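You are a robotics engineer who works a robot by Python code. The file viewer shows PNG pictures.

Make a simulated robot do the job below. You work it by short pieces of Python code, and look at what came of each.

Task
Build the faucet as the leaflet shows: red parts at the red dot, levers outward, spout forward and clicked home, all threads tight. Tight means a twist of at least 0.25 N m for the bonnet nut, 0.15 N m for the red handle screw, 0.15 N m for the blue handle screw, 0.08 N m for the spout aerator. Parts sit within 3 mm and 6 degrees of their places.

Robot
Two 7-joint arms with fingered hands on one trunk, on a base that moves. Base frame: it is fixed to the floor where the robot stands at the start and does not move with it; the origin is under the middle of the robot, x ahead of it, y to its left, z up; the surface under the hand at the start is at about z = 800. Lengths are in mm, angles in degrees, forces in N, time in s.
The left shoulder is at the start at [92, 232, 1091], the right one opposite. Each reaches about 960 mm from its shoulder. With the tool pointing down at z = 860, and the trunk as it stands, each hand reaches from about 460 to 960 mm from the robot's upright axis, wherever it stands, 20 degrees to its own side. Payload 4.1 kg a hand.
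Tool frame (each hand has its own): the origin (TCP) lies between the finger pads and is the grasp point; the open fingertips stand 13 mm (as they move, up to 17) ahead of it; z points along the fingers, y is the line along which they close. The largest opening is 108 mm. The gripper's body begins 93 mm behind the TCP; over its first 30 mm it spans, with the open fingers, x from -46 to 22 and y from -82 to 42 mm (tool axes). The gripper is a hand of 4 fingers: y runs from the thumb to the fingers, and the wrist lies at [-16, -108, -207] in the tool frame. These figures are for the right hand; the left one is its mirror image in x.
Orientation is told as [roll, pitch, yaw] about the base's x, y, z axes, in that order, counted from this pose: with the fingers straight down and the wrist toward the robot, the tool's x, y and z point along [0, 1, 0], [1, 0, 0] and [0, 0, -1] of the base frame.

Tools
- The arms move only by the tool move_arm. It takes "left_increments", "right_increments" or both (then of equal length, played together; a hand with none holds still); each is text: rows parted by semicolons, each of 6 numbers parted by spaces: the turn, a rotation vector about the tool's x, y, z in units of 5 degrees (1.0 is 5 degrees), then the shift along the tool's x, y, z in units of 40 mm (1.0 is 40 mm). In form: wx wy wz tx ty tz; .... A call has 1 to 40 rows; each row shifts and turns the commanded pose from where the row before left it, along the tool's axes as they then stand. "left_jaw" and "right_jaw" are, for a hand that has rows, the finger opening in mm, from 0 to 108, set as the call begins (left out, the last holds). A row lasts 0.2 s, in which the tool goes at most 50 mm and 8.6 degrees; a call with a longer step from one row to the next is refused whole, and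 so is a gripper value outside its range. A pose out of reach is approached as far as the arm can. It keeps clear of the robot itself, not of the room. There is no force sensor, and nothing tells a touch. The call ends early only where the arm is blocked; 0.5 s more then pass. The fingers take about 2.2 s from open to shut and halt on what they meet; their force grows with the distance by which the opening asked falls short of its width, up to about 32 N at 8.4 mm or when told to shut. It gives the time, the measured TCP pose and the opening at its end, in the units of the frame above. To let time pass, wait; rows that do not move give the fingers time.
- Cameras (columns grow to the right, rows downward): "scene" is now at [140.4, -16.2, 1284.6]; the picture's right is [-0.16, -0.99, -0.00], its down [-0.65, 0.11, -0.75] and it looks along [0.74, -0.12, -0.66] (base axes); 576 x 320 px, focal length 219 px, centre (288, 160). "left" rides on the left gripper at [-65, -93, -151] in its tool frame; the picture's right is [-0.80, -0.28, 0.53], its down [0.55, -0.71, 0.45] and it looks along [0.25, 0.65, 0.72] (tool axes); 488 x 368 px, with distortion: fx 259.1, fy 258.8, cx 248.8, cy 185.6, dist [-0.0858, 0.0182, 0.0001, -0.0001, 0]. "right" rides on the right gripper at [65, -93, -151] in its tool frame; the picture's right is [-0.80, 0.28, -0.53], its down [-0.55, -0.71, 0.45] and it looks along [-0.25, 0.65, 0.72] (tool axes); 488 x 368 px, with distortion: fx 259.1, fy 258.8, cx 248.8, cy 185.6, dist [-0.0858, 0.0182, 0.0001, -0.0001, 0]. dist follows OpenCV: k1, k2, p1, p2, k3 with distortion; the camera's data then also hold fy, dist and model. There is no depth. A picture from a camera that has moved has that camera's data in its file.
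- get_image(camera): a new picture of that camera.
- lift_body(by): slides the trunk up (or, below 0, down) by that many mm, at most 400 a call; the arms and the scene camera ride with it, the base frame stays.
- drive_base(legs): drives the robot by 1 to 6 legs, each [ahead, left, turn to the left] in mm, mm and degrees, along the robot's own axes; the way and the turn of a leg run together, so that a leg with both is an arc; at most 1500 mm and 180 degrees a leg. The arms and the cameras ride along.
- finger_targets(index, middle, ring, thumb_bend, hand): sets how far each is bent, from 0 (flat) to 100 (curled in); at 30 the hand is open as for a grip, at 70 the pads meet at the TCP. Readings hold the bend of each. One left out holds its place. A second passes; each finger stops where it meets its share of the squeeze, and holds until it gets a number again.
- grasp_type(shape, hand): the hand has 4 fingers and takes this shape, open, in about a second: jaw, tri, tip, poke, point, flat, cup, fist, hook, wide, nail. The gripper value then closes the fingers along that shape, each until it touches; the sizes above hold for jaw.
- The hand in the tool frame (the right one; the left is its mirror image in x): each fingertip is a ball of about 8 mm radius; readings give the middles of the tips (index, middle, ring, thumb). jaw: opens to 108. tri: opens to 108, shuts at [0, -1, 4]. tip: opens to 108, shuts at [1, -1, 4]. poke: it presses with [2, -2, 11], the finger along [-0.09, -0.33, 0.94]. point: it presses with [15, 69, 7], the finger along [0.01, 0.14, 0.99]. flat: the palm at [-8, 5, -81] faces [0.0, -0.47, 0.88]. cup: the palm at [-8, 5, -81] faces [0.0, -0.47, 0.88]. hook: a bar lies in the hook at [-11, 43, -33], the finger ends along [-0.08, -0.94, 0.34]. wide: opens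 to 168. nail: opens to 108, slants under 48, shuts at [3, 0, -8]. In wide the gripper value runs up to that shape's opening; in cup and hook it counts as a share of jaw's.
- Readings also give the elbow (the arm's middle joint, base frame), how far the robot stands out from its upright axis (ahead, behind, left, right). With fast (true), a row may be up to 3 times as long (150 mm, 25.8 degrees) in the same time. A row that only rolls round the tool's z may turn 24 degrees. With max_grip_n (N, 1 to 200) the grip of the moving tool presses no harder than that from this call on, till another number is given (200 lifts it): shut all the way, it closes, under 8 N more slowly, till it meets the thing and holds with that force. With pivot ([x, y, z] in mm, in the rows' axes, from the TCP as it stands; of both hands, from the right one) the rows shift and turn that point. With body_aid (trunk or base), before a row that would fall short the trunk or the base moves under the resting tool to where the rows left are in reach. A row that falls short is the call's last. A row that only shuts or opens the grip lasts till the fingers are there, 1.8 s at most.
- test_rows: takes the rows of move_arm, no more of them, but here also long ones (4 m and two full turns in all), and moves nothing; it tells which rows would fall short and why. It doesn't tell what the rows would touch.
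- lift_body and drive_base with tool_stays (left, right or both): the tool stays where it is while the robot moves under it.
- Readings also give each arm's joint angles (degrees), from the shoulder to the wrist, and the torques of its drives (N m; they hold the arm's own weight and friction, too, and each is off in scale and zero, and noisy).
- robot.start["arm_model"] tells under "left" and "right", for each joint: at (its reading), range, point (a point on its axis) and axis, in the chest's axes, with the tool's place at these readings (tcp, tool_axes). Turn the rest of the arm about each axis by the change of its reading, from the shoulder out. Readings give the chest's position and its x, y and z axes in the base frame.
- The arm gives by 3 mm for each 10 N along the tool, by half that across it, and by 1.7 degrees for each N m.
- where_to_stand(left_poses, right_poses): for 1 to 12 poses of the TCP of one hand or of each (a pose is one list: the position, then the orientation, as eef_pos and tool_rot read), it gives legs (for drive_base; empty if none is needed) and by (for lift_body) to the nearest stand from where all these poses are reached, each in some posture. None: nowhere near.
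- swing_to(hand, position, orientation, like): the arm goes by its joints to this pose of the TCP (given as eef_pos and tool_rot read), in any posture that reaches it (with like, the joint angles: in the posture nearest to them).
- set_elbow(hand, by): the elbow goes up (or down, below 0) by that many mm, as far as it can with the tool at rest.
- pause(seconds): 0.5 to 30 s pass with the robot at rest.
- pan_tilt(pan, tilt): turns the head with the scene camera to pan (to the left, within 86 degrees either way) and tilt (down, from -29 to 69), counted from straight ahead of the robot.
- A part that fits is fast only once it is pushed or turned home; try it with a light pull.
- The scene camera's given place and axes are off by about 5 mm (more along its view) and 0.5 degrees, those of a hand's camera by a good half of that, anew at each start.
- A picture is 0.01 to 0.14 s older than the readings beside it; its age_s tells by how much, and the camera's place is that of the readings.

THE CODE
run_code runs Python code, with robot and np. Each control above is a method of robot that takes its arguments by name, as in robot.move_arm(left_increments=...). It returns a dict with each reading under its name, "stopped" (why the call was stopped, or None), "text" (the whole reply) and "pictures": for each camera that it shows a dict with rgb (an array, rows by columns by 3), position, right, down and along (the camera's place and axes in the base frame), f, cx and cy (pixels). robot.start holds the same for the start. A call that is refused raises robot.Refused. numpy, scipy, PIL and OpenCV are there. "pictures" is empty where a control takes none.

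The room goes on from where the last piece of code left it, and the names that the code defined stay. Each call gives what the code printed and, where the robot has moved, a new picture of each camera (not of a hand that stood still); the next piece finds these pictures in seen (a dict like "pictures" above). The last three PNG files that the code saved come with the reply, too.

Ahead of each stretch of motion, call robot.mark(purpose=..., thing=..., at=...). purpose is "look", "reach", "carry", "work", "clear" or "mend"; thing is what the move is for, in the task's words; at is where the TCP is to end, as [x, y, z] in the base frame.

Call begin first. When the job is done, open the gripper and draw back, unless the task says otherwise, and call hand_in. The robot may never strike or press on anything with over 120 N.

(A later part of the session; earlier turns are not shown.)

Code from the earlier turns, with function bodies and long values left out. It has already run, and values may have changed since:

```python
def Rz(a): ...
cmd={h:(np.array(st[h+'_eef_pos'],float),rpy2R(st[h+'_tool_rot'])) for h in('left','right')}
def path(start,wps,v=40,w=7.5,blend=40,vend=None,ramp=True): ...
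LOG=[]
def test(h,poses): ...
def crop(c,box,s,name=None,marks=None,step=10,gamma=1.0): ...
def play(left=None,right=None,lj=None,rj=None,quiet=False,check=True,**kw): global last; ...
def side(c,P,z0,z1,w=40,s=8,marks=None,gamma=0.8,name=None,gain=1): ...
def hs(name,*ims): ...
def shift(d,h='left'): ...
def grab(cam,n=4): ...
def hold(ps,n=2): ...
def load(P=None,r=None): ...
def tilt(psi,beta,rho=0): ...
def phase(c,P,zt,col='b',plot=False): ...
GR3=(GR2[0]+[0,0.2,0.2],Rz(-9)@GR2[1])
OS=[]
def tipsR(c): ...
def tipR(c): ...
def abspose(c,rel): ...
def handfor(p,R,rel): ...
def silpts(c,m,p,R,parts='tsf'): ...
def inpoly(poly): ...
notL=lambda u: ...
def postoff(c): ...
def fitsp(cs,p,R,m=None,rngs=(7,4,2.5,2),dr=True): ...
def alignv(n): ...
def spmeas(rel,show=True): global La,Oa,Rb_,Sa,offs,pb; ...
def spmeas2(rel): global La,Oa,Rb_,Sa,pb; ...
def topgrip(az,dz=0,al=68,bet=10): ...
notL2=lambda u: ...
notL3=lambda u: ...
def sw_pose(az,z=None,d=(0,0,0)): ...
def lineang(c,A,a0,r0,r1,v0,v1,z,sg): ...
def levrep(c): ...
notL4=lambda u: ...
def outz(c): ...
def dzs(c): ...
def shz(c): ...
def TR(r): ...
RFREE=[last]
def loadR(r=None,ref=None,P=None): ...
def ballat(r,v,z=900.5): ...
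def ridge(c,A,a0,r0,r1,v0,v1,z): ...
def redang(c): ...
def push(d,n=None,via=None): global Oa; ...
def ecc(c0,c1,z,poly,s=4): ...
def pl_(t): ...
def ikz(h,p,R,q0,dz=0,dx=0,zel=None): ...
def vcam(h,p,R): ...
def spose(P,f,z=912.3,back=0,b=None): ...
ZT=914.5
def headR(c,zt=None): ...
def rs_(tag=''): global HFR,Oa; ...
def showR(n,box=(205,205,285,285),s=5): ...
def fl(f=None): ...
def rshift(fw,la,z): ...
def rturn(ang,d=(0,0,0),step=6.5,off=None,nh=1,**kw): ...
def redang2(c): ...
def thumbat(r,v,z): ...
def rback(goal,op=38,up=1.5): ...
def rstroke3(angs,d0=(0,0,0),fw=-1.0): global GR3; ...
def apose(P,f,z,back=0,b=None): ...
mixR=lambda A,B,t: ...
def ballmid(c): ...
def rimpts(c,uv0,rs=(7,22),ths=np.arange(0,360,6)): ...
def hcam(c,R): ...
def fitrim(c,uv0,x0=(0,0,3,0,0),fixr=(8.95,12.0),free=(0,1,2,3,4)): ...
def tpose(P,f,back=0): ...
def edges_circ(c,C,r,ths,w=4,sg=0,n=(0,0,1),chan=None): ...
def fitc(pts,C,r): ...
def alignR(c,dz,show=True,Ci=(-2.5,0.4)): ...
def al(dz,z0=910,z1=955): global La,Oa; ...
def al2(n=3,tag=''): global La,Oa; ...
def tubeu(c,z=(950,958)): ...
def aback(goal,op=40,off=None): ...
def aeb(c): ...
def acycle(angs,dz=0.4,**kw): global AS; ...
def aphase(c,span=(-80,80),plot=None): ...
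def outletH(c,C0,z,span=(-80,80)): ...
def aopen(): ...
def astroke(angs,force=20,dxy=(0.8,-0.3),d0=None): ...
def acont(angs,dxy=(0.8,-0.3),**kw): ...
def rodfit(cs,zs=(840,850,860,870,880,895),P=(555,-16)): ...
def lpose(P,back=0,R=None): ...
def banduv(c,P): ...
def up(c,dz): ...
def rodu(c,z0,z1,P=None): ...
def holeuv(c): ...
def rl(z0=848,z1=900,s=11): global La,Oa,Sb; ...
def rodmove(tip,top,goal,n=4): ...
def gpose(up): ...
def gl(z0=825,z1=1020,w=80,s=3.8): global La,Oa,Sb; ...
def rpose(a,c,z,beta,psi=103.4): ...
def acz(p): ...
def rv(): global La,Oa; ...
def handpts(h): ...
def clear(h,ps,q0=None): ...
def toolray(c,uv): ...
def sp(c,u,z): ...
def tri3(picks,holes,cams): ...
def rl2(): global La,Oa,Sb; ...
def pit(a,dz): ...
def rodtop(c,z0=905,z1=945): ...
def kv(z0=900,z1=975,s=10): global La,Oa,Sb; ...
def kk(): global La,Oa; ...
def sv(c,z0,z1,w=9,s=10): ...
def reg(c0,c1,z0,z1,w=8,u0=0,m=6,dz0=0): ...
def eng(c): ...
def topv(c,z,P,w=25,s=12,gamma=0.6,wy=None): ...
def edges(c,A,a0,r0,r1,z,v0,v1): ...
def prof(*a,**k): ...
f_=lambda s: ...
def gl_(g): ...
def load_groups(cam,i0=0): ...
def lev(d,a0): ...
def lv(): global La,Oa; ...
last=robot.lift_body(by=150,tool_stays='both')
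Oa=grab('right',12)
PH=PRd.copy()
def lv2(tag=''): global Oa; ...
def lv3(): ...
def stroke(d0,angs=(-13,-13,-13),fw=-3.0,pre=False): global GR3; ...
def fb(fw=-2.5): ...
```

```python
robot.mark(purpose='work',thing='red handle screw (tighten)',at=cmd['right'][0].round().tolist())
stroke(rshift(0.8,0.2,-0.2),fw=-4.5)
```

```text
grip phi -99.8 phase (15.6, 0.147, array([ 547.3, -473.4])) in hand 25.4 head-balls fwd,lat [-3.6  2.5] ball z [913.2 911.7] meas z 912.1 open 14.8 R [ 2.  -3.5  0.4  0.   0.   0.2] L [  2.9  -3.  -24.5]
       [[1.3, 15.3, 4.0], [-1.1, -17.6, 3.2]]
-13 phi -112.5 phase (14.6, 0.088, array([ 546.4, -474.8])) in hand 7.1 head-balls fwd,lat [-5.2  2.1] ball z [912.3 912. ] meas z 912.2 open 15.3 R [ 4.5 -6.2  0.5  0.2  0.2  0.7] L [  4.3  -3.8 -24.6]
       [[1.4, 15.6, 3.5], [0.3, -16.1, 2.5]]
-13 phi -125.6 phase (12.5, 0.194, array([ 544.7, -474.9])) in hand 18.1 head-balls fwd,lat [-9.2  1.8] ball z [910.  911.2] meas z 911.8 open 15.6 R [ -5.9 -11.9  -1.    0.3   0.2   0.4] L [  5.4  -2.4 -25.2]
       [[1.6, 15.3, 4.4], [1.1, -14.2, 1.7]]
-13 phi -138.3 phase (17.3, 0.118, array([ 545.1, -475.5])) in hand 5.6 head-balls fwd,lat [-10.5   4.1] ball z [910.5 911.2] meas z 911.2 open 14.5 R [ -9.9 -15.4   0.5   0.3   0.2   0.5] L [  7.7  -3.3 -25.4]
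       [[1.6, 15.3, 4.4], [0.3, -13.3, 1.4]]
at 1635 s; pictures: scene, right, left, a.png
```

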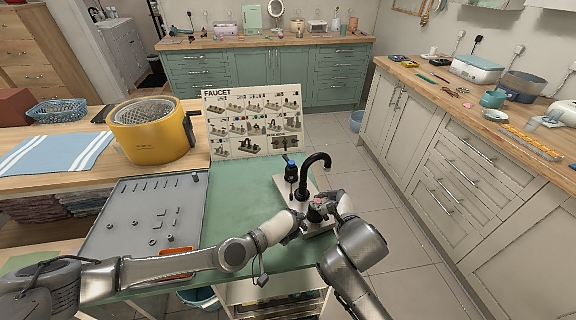

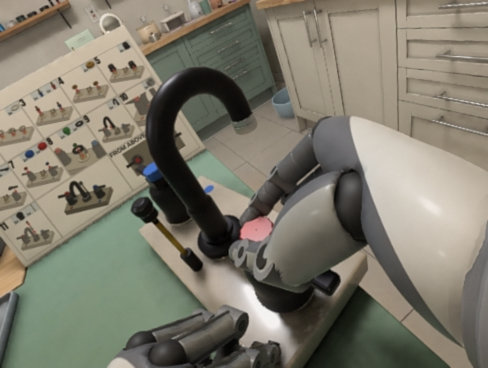

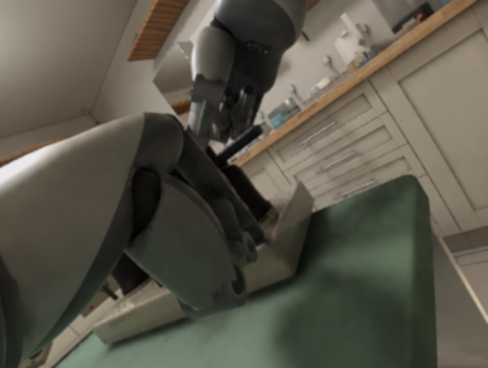

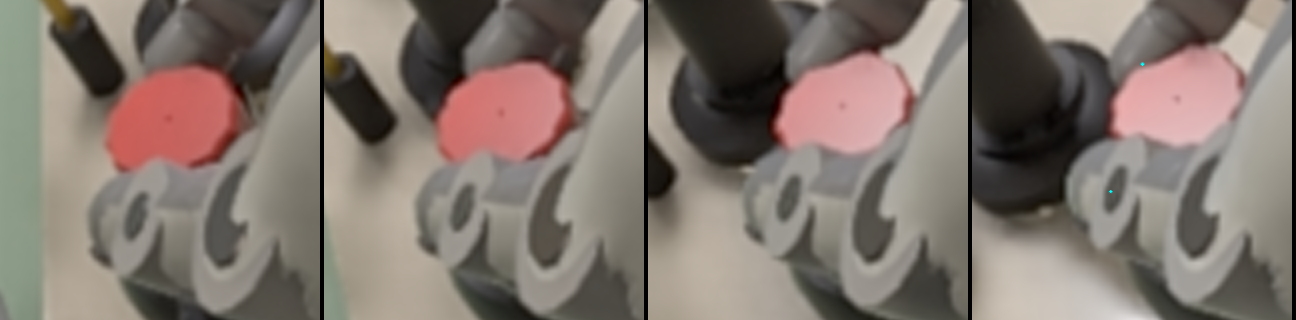

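```python
robot.mark(purpose='work',thing='red handle screw (tighten)',at=cmd['right'][0].round().tolist())
r=play(right=hold([cmd['right']],2),rj=40,quiet=True);RFREE.append(r);rs_('open')
for i in range(3):
    c=grab('right',12);print(headR(c),phase(c,PH,915.5,'r')[:2])
for i in (96,97): print(i,headR(OS[i]))
hs('a.png',topv(OS[97],ZT,(543.7,-474.2),18,16),topv(Oa,ZT,headR(Oa)[2],18,16))
```

```text
open phi -138.9 phase (14.3, 0.153, array([ 543.1, -475.3])) in hand 3.2 head-balls fwd,lat [-2.6  1.7] ball z [910.2 909.1] meas z 912.7 open 41.5 R [-0.  0. -0. -0.  0. -0.] L [  5.6  -4.9 -25.1]
(14.2, 0.154, array([ 543.1, -475.3]), 12.9, 159) (14.2, 0.152)
(14.1, 0.16, array([ 543.1, -475.3]), 12.9, 159) (14.1, 0.158)
(14.4, 0.154, array([ 543.1, -475.3]), 12.9, 160) (14.2, 0.15)
96 (13.7, 0.145, array([ 543.7, -474.9]), 13.0, 156)
97 (12.2, 0.211, array([ 543.7, -474.2]), 13.0, 153)
at 1637 s; pictures: scene, right, a.png
```

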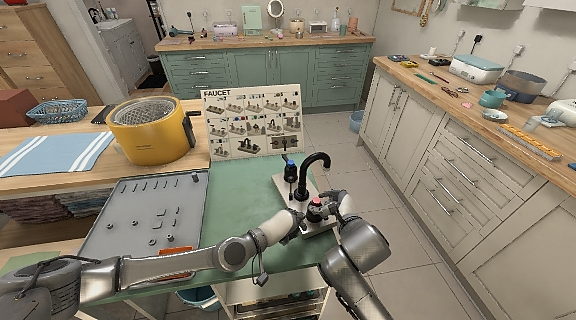

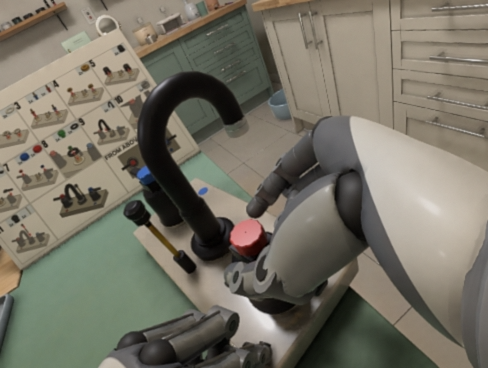

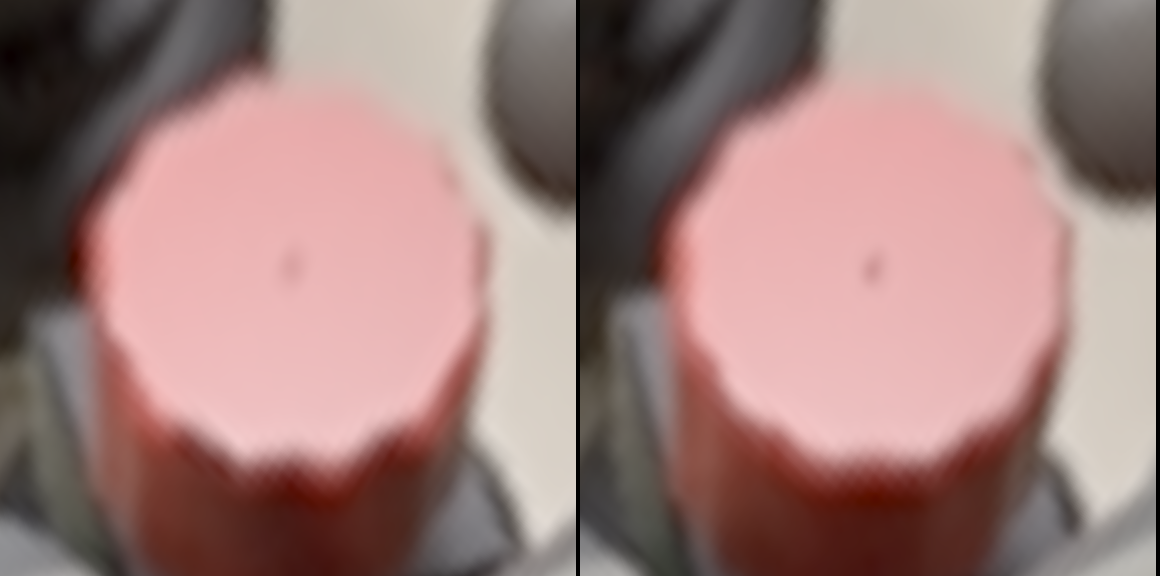

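```python
robot.mark(purpose='work',thing='red handle screw (tighten)',at=GR3[0].round().tolist())
rback((GR3[0]+Rz(-10)@[0.6,-2.0,0]+[0,0,0.0],GR3[1]),op=40);rs_('open');lv3()
hs('a.png',topv(Oa,902.5,(520,-485),50,6),crop(Oa,(190,190,310,350),4,step=0,gamma=0.7))
```

```text
open phi -100.1 phase (13.1, 0.156, array([ 546.5, -473.9])) in hand 23.2 head-balls fwd,lat [-2.3  0.2] ball z [911.  909.9] meas z 913.1 open 41.3 R [-0.  0.  0.  0.  0.  0.] L [  6.2  -4.7 -26.5]
   lever far (196.5, -6.7, 0.11) deck [(53.5, -1.0, 104.0, 0.05), (56.5, 1.0, 103.8, 0.16)]
at 1640 s; pictures: scene, right, a.png
```

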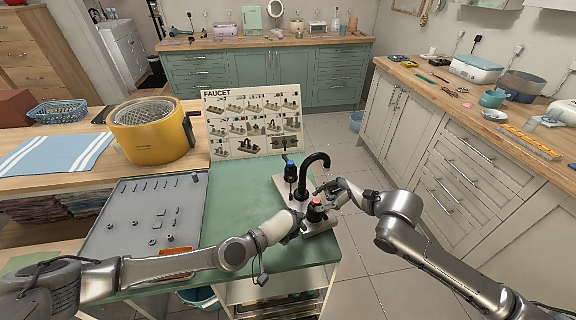

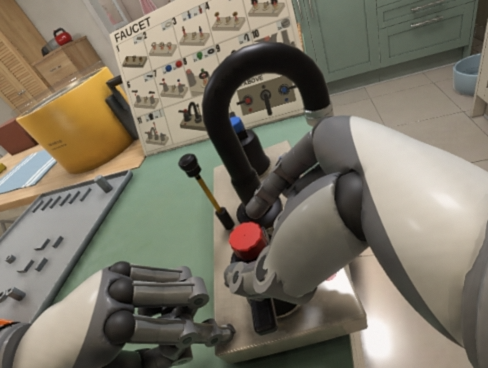

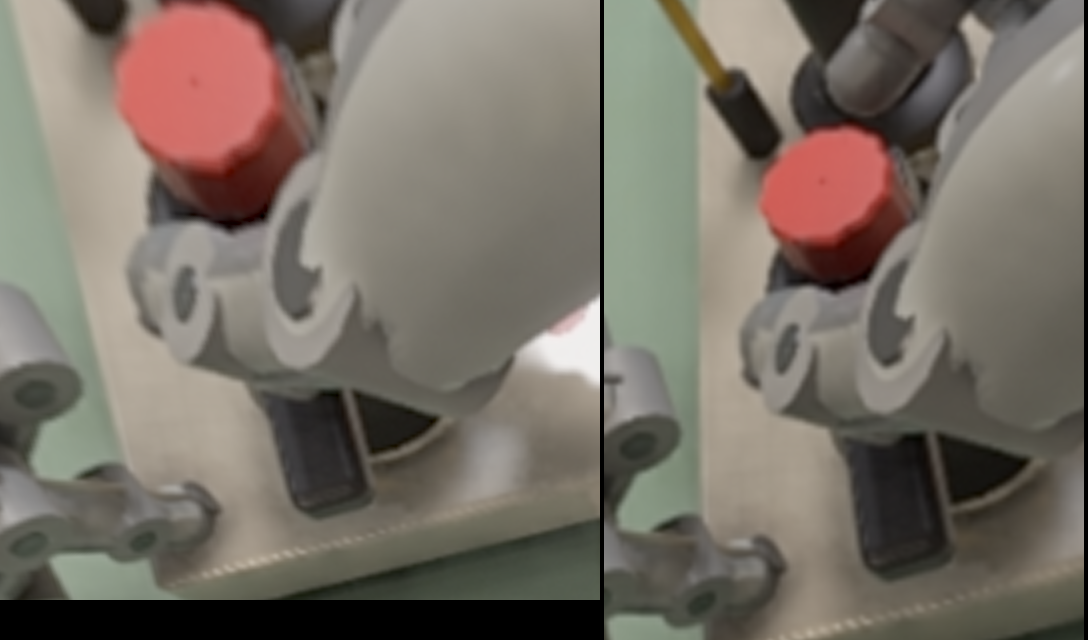

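```python
robot.mark(purpose='work',thing='red handle screw (tighten)',at=cmd['right'][0].round().tolist())
def fb(fw=-2.5):
    z=(tipsR(Oa)[[0,3],2].mean()+last['right_eef_pos'][2]-3)/2
    F=loadR()[:3];a,b=fl()
    return rshift(np.clip(0.4*(HFR[0]-fw),-.9,.6),np.clip(-0.08*(F@b),-.5,.5),np.clip(0.5*(910.5-z),-.7,.7))
stroke(rshift(-0.3,0.2,0),fw=-2.0)
```

```text
grip phi -99.7 phase (16.3, 0.161, array([ 546.4, -474. ])) in hand 26.0 head-balls fwd,lat [-1.1  2.3] ball z [912.8 911.8] meas z 912.6 open 15.0 R [ 4.3  3.2 -1.6  0.1 -0.1 -0.2] L [  4.1  -4.1 -24.3]
       [[1.0, 15.4, 4.2], [-0.9, -18.8, 3.2]]
-13 phi -112.3 phase (14.3, 0.14, array([ 546.1, -475.8])) in hand 6.6 head-balls fwd,lat [-3.7  1.3] ball z [910.9 911.1] meas z 912.6 open 15.8 R [ 3.1  0.5  0.3  0.2  0.1 -0.3] L [  4.1  -2.6 -26.6]
       [[1.0, 15.4, 4.2], [-0.1, -17.1, 2.3]]
-13 phi -125.2 phase (14.2, 0.154, array([ 544.9, -473.9])) in hand 19.4 head-balls fwd,lat [-2.9  0.7] ball z [911.2 911.9] meas z 912.9 open 15.7 R [ 3.2 -4.5  2.2  0.3  0.2  0.1] L [  4.8  -3.5 -24.9]
       [[0.8, 16.4, 4.8], [-0.1, -17.1, 2.3]]
-13 phi -138.2 phase (14.1, 0.243, array([ 544.8, -474.9])) in hand 2.3 head-balls fwd,lat [-3.7  0.9] ball z [911.6 911.3] meas z 913.6 open 15.8 R [ 1.7 -6.4 -0.6  0.4  0.1  0.3] L [  3.8  -1.7 -24.1]
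       [[1.3, 16.6, 3.9], [-0.1, -17.1, 2.3]]
at 1645 s; pictures: scene, right, a.png
```

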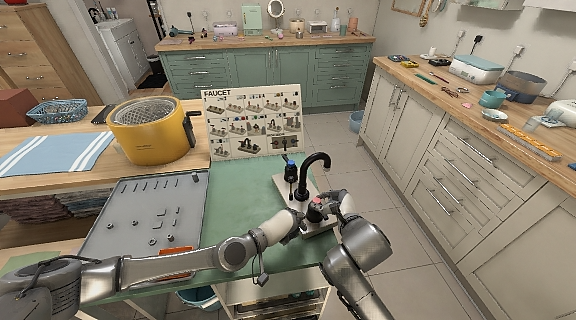

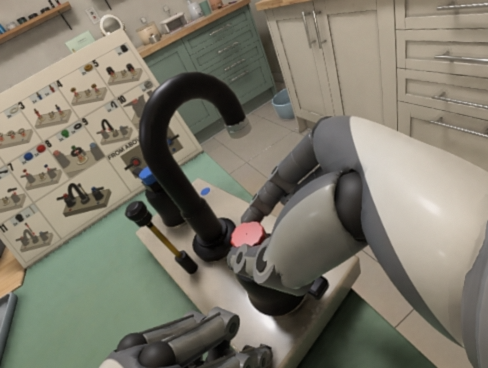

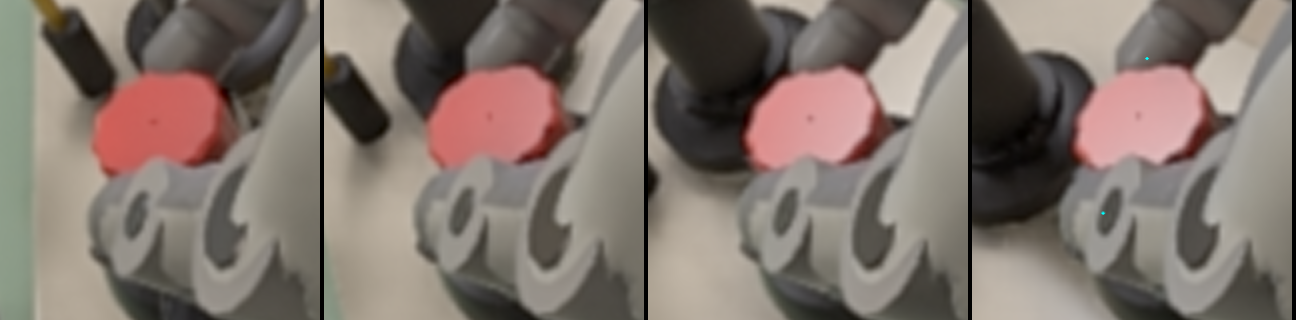

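```python
rg_=last
robot.mark(purpose='clear',thing='red handle screw',at=[520,-500,945])
r=play(right=hold([cmd['right']],1),rj=42,quiet=True);ro_=r
print('load let go',loadR(rg_,[ro_]).round(2))
print([np.round(np.array(x['right_joint torques']),2).tolist() for x in (rg_,ro_)])
rs_('open')
# plan the withdrawal of both hands
print(cmd['left'][0],cmd['right'][0])
RLend=tilt(-35,0,-20);RRend=tilt(-20,-45)
pl=[shift((0,0,4)),shift((0,0,9))]+hold(path(shift((0,0,9)),[shift((-4,10,45)),((480,-300,965),RLend)],v=26,w=6,blend=30),0)
pr=hold(path(cmd['right'],[shift(rshift(-12,0,20),'right'),((470,-585,985),RRend)],v=22,w=6,blend=20),0)
print(clear('left',pl),clear('right',pr));test('left',pl);test('right',pr)
print(ikz('left',*pl[-1],last['left_joint angles']))
```

```text
load let go [-1.04 -6.73 -3.93 -0.01 -0.05 -0.31]
[[5.98, 2.48, 5.02, 6.73, -2.18, -0.7, 0.01], [9.5, 0.85, 1.82, 9.03, -1.31, 1.01, 0.04]]
open phi -138.8 phase (14.1, 0.211, array([ 544.1, -474.2])) in hand 2.9 head-balls fwd,lat [-0.7 -1.2] ball z [909.8 908.4] meas z 910.5 open 43.3 R [2.8 0.3 3.4 0.4 0.1 0.6] L [  5.3  -5.  -26.1]
[ 506.12 -427.6   831.06] [ 543.74 -475.73  911.7 ]
[(15, 2), (16, 2), (20, 2), (25, 2), (40, 2), (58, 2), (77, 2), (98, 2), (119, 2), (135, 2), (145, 2), (150, 2)] [(1, 0), (13, 1), (30, 1), (39, 3), (52, 3), (68, 3), (85, 1), (101, 1), (113, 1), (119, 1)]
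every row is in reach
left fingertips at the last pose, as now bent (base frame): [[479.0, -302.0, 962.0], [467.0, -280.0, 1012.0], [472.0, -261.0, 1019.0], [462.0, -294.0, 1005.0]]
every row is in reach
right fingertips at the last pose, as now bent (base frame): [[498.0, -592.0, 982.0], [452.0, -624.0, 1014.0], [441.0, -641.0, 1008.0], [442.0, -575.0, 981.0]]
(array([  77.41,   50.24, -107.01,  140.75,   -3.66,  -67.95,  103.07]), array([ 418.,  131., 1210.]), np.float64(0.0), 3)
at 1647 s; pictures: scene, right
```

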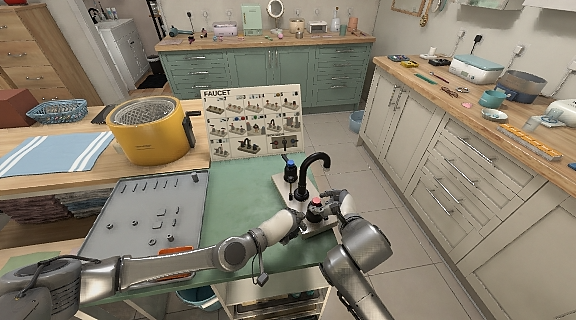

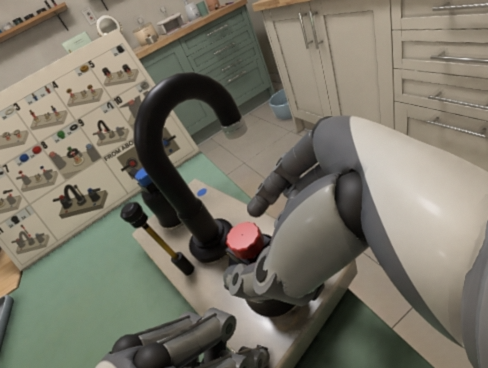

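```python
RLend=tilt(-40,0,-20);RRend=tilt(-10,-38)
pl=[shift((0,0,4)),shift((0,0,10))]+path(shift((0,0,10)),[shift((-2,10,48)),((545,-275,1000),RLend)],v=26,w=6,blend=30)
pr=path(cmd['right'],[shift(rshift(-12,0,22),'right'),((500,-610,985),RRend)],v=22,w=6,blend=20)
print(clear('left',pl),clear('right',pr));test('left',pl);test('right',pr)
print(ikz('left',*pl[-1],last['left_joint angles']))
robot.mark(purpose='clear',thing='faucet',at=[500,-610,985])
r=play(left=pl,right=pr,rj=70)
last=robot.grasp_type(shape='jaw',hand='left');LOG.append(last['text'])
print(last['left_opening'],last['right_opening'],last['left_elbow'],last['right_elbow'],load().round(1))
Oa=grab('right',12);La=grab('left',12);Sa=grab('scene',8)
hs('a.png',crop(Oa,(0,0,488,368),2,step=0))
hs('b.png',crop(La,(0,0,488,368),2,step=0))
hs('c.png',crop(Sa,(60,60,380,300),4,step=0))
```

```text
[(15, 2), (16, 2), (20, 2), (25, 2), (39, 2), (56, 2), (77, 2), (88, 2), (97, 2), (109, 2), (125, 2), (138, 2), (144, 2)] [(1, 0), (13, 1), (29, 1), (40, 3), (52, 3), (67, 3), (85, 3), (103, 3), (121, 1), (132, 1), (138, 1)]
every row is in reach
left fingertips at the last pose, as now bent (base frame): [[544.0, -277.0, 997.0], [534.0, -254.0, 1047.0], [541.0, -236.0, 1054.0], [527.0, -267.0, 1041.0]]
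every row is in reach
right fingertips at the last pose, as now bent (base frame): [[529.0, -613.0, 982.0], [489.0, -648.0, 1019.0], [482.0, -666.0, 1015.0], [470.0, -605.0, 981.0]]
(array([  90.64,   58.62, -113.62,  132.29,   -2.59,  -44.2 ,  107.29]), array([ 397.,  154., 1299.]), np.float64(0.0), 12)
left t 1650.8 pos [ 545.3 -274.1  999.5] rot [-0.1, -20.2, -40.0] err [ 0.3  0.9 -0.5] [-0.2  -0.09 -0.03] open 0.2 q [  87   60 -110  133   -1  -45  104] 
right t 1650.8 pos [ 499.9 -612.   985.5] rot [38.3, 0.1, -9.8] err [-0.1 -2.   0.5] [0.31 0.05 0.2 ] open 72.6 q [ -5  62   0 140  54 -58  68] 
101.1 72.6 [396.4, 160.4, 1284.6] [77.2, -879.1, 1033.1] [-1.5  2.   2.2 -0.1  0.  -0.1]
at 1652 s; pictures: scene, right, left, a.png, b.png, c.png
```

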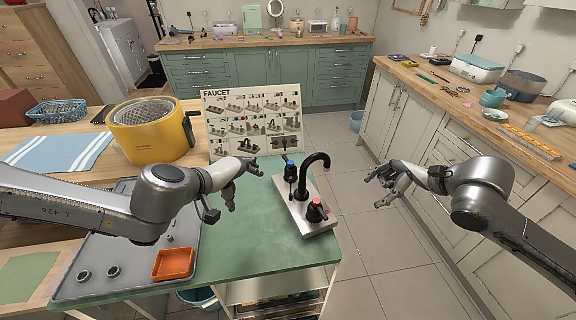

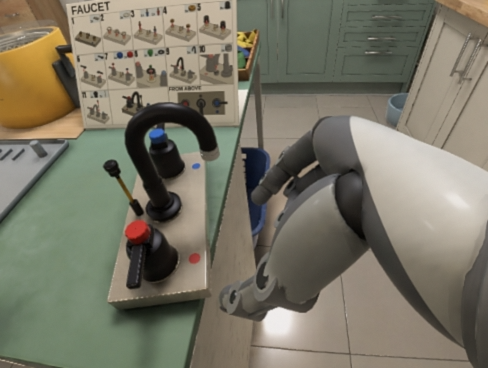

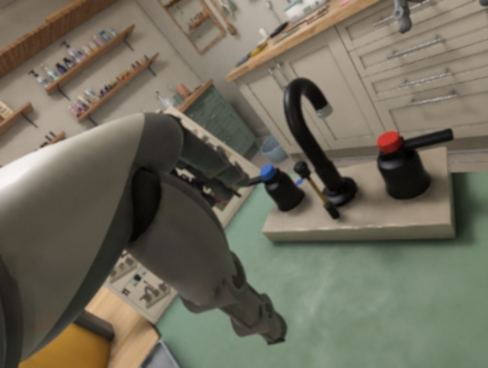

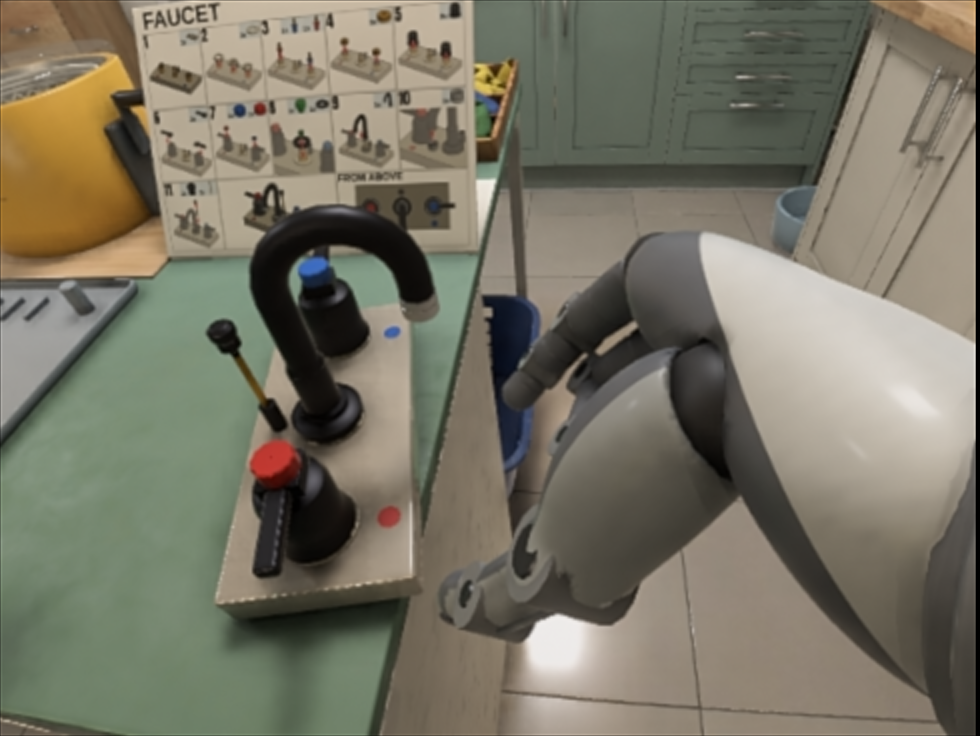

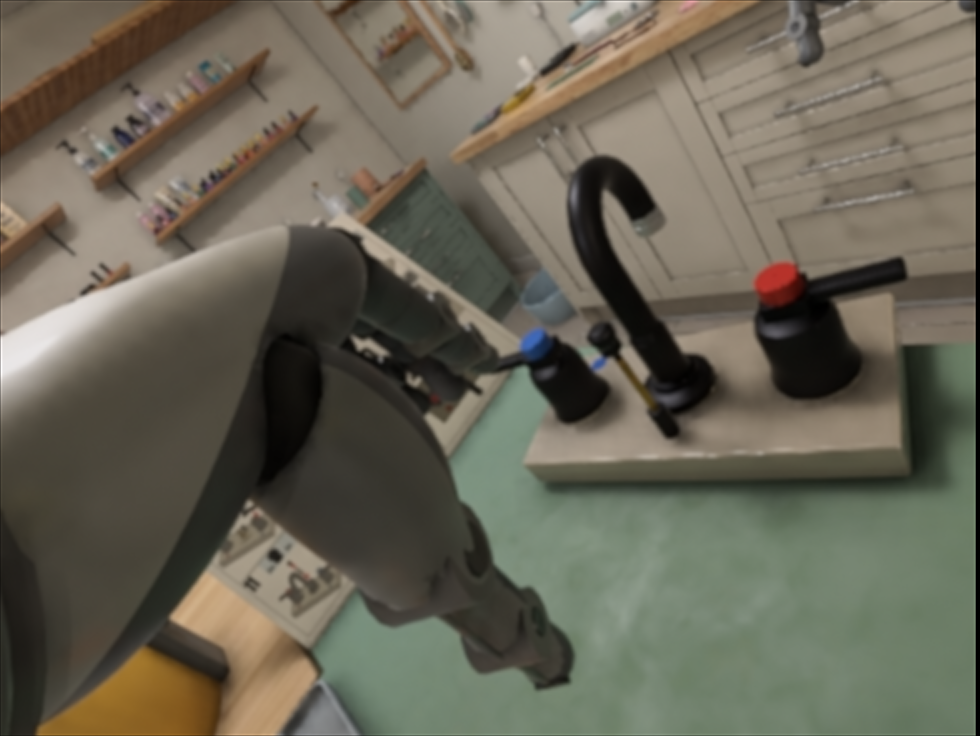

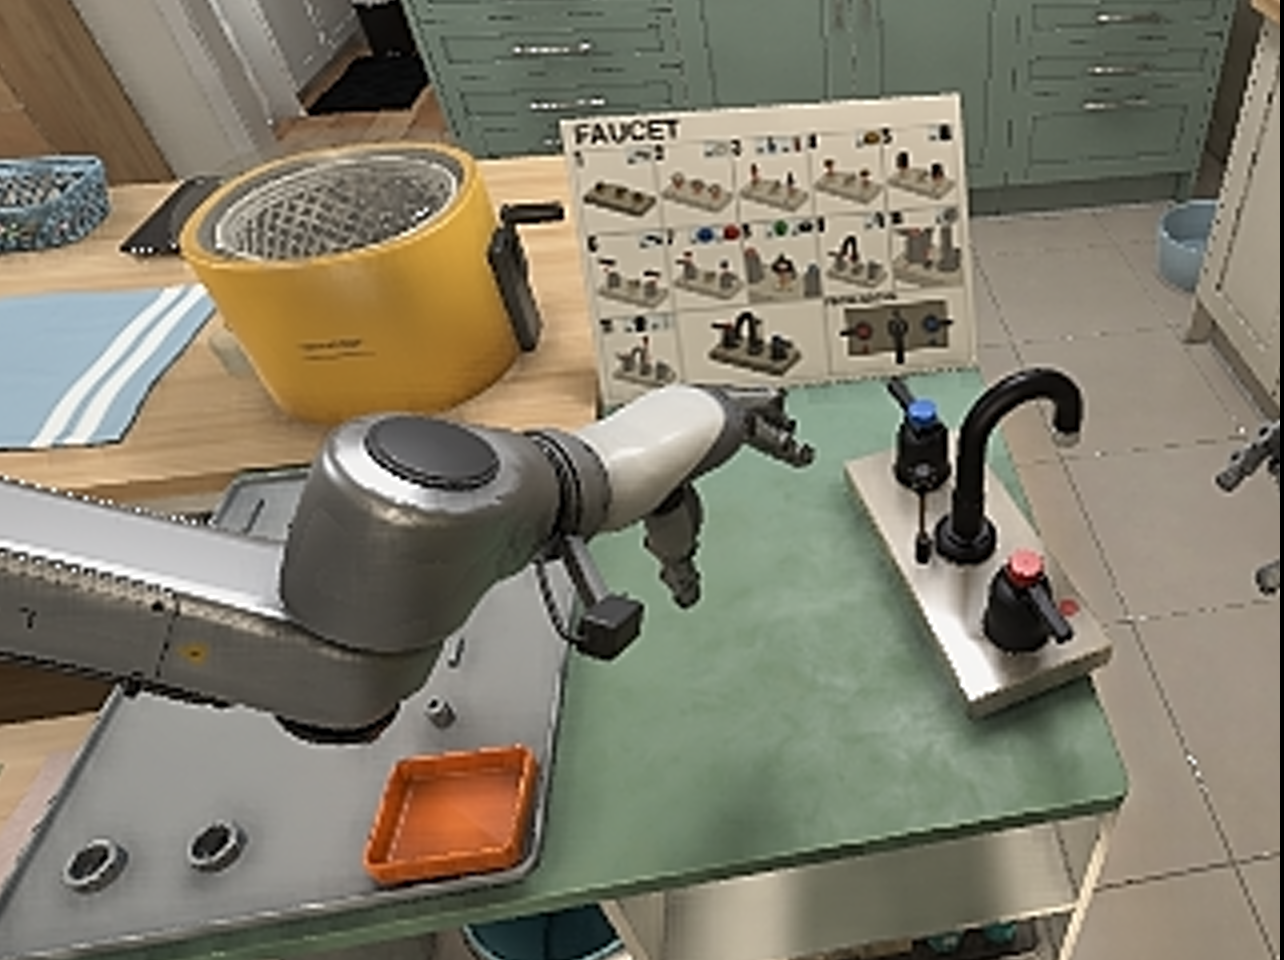

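```python
p=phase(Oa,(545,-476),914.5,'r');C=p[2];print(p)
print('red far',lineang(Oa,C,195,36,56,-14,1,902,-1),'hl',ridge(Oa,C,195,18,54,0,10,902))
print([e for e in edges(Oa,C,195,22,56,902.5,-14,10)])
print('deck end',[e for e in edges(Oa,C,104,-45,45,831,42,62) if e[3]<0.3])
for nm,c in(('R',Oa),('L',La)):
    pass
hs('a.png',topv(Oa,902.5,(525,-480),55,5),topv(La,902.5,(525,-480),55,5))
hs('b.png',side(Oa,(627,-411,0),825,1020,130,3,None,0.7),side(La,(627,-411,0),825,1020,130,3,None,0.7))
```

```text
(18.4, 0.063, array([ 546.2, -475.3]), 12.3, 133)
red far (194.5, -6.7, 0.09) hl (195.2, 5.0, 0.18)
[(-6.0, -1.0, 193.4, 0.46), (2.9, 1.0, 195.2, 0.23), (5.6, -1.0, 195.0, 0.24), (7.5, 1.0, 195.6, 0.22), (9.5, -1.0, nan, nan)]
deck end [(44.2, -1.0, 104.0, 0.23), (55.3, -1.0, 103.8, 0.16), (57.8, 1.0, 104.0, 0.18)]
at 1652 s; pictures: a.png, b.png
```

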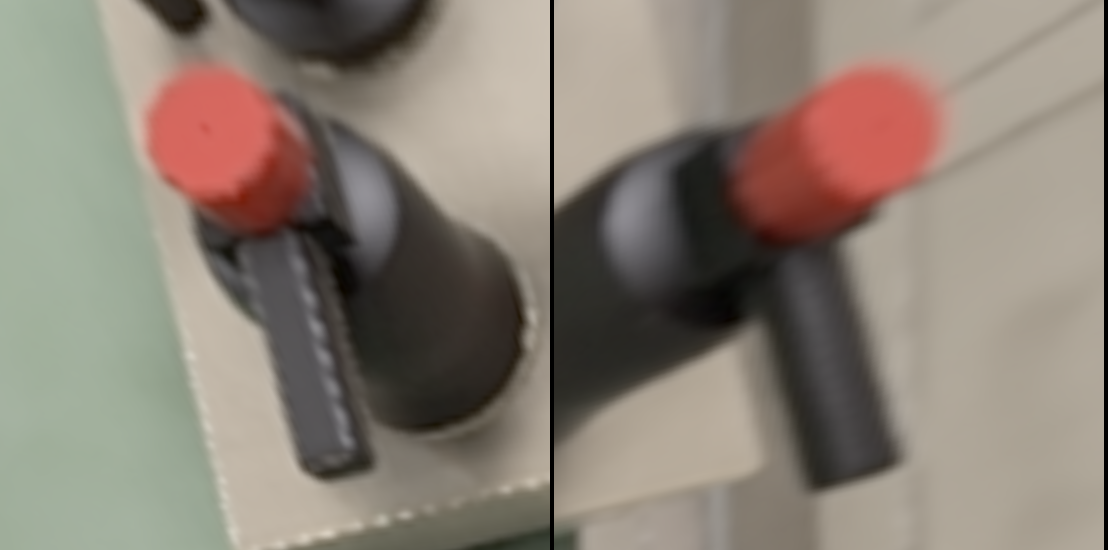

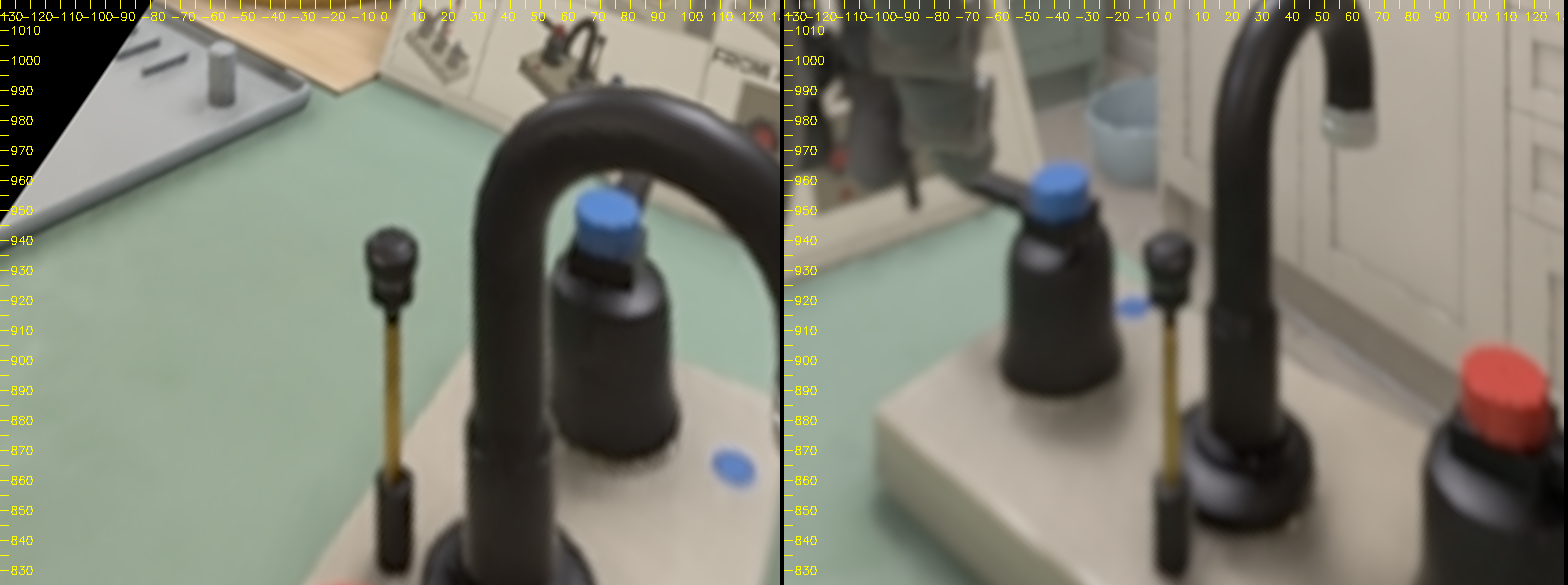

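Request:
hand_in()

```text
Handed in.
```

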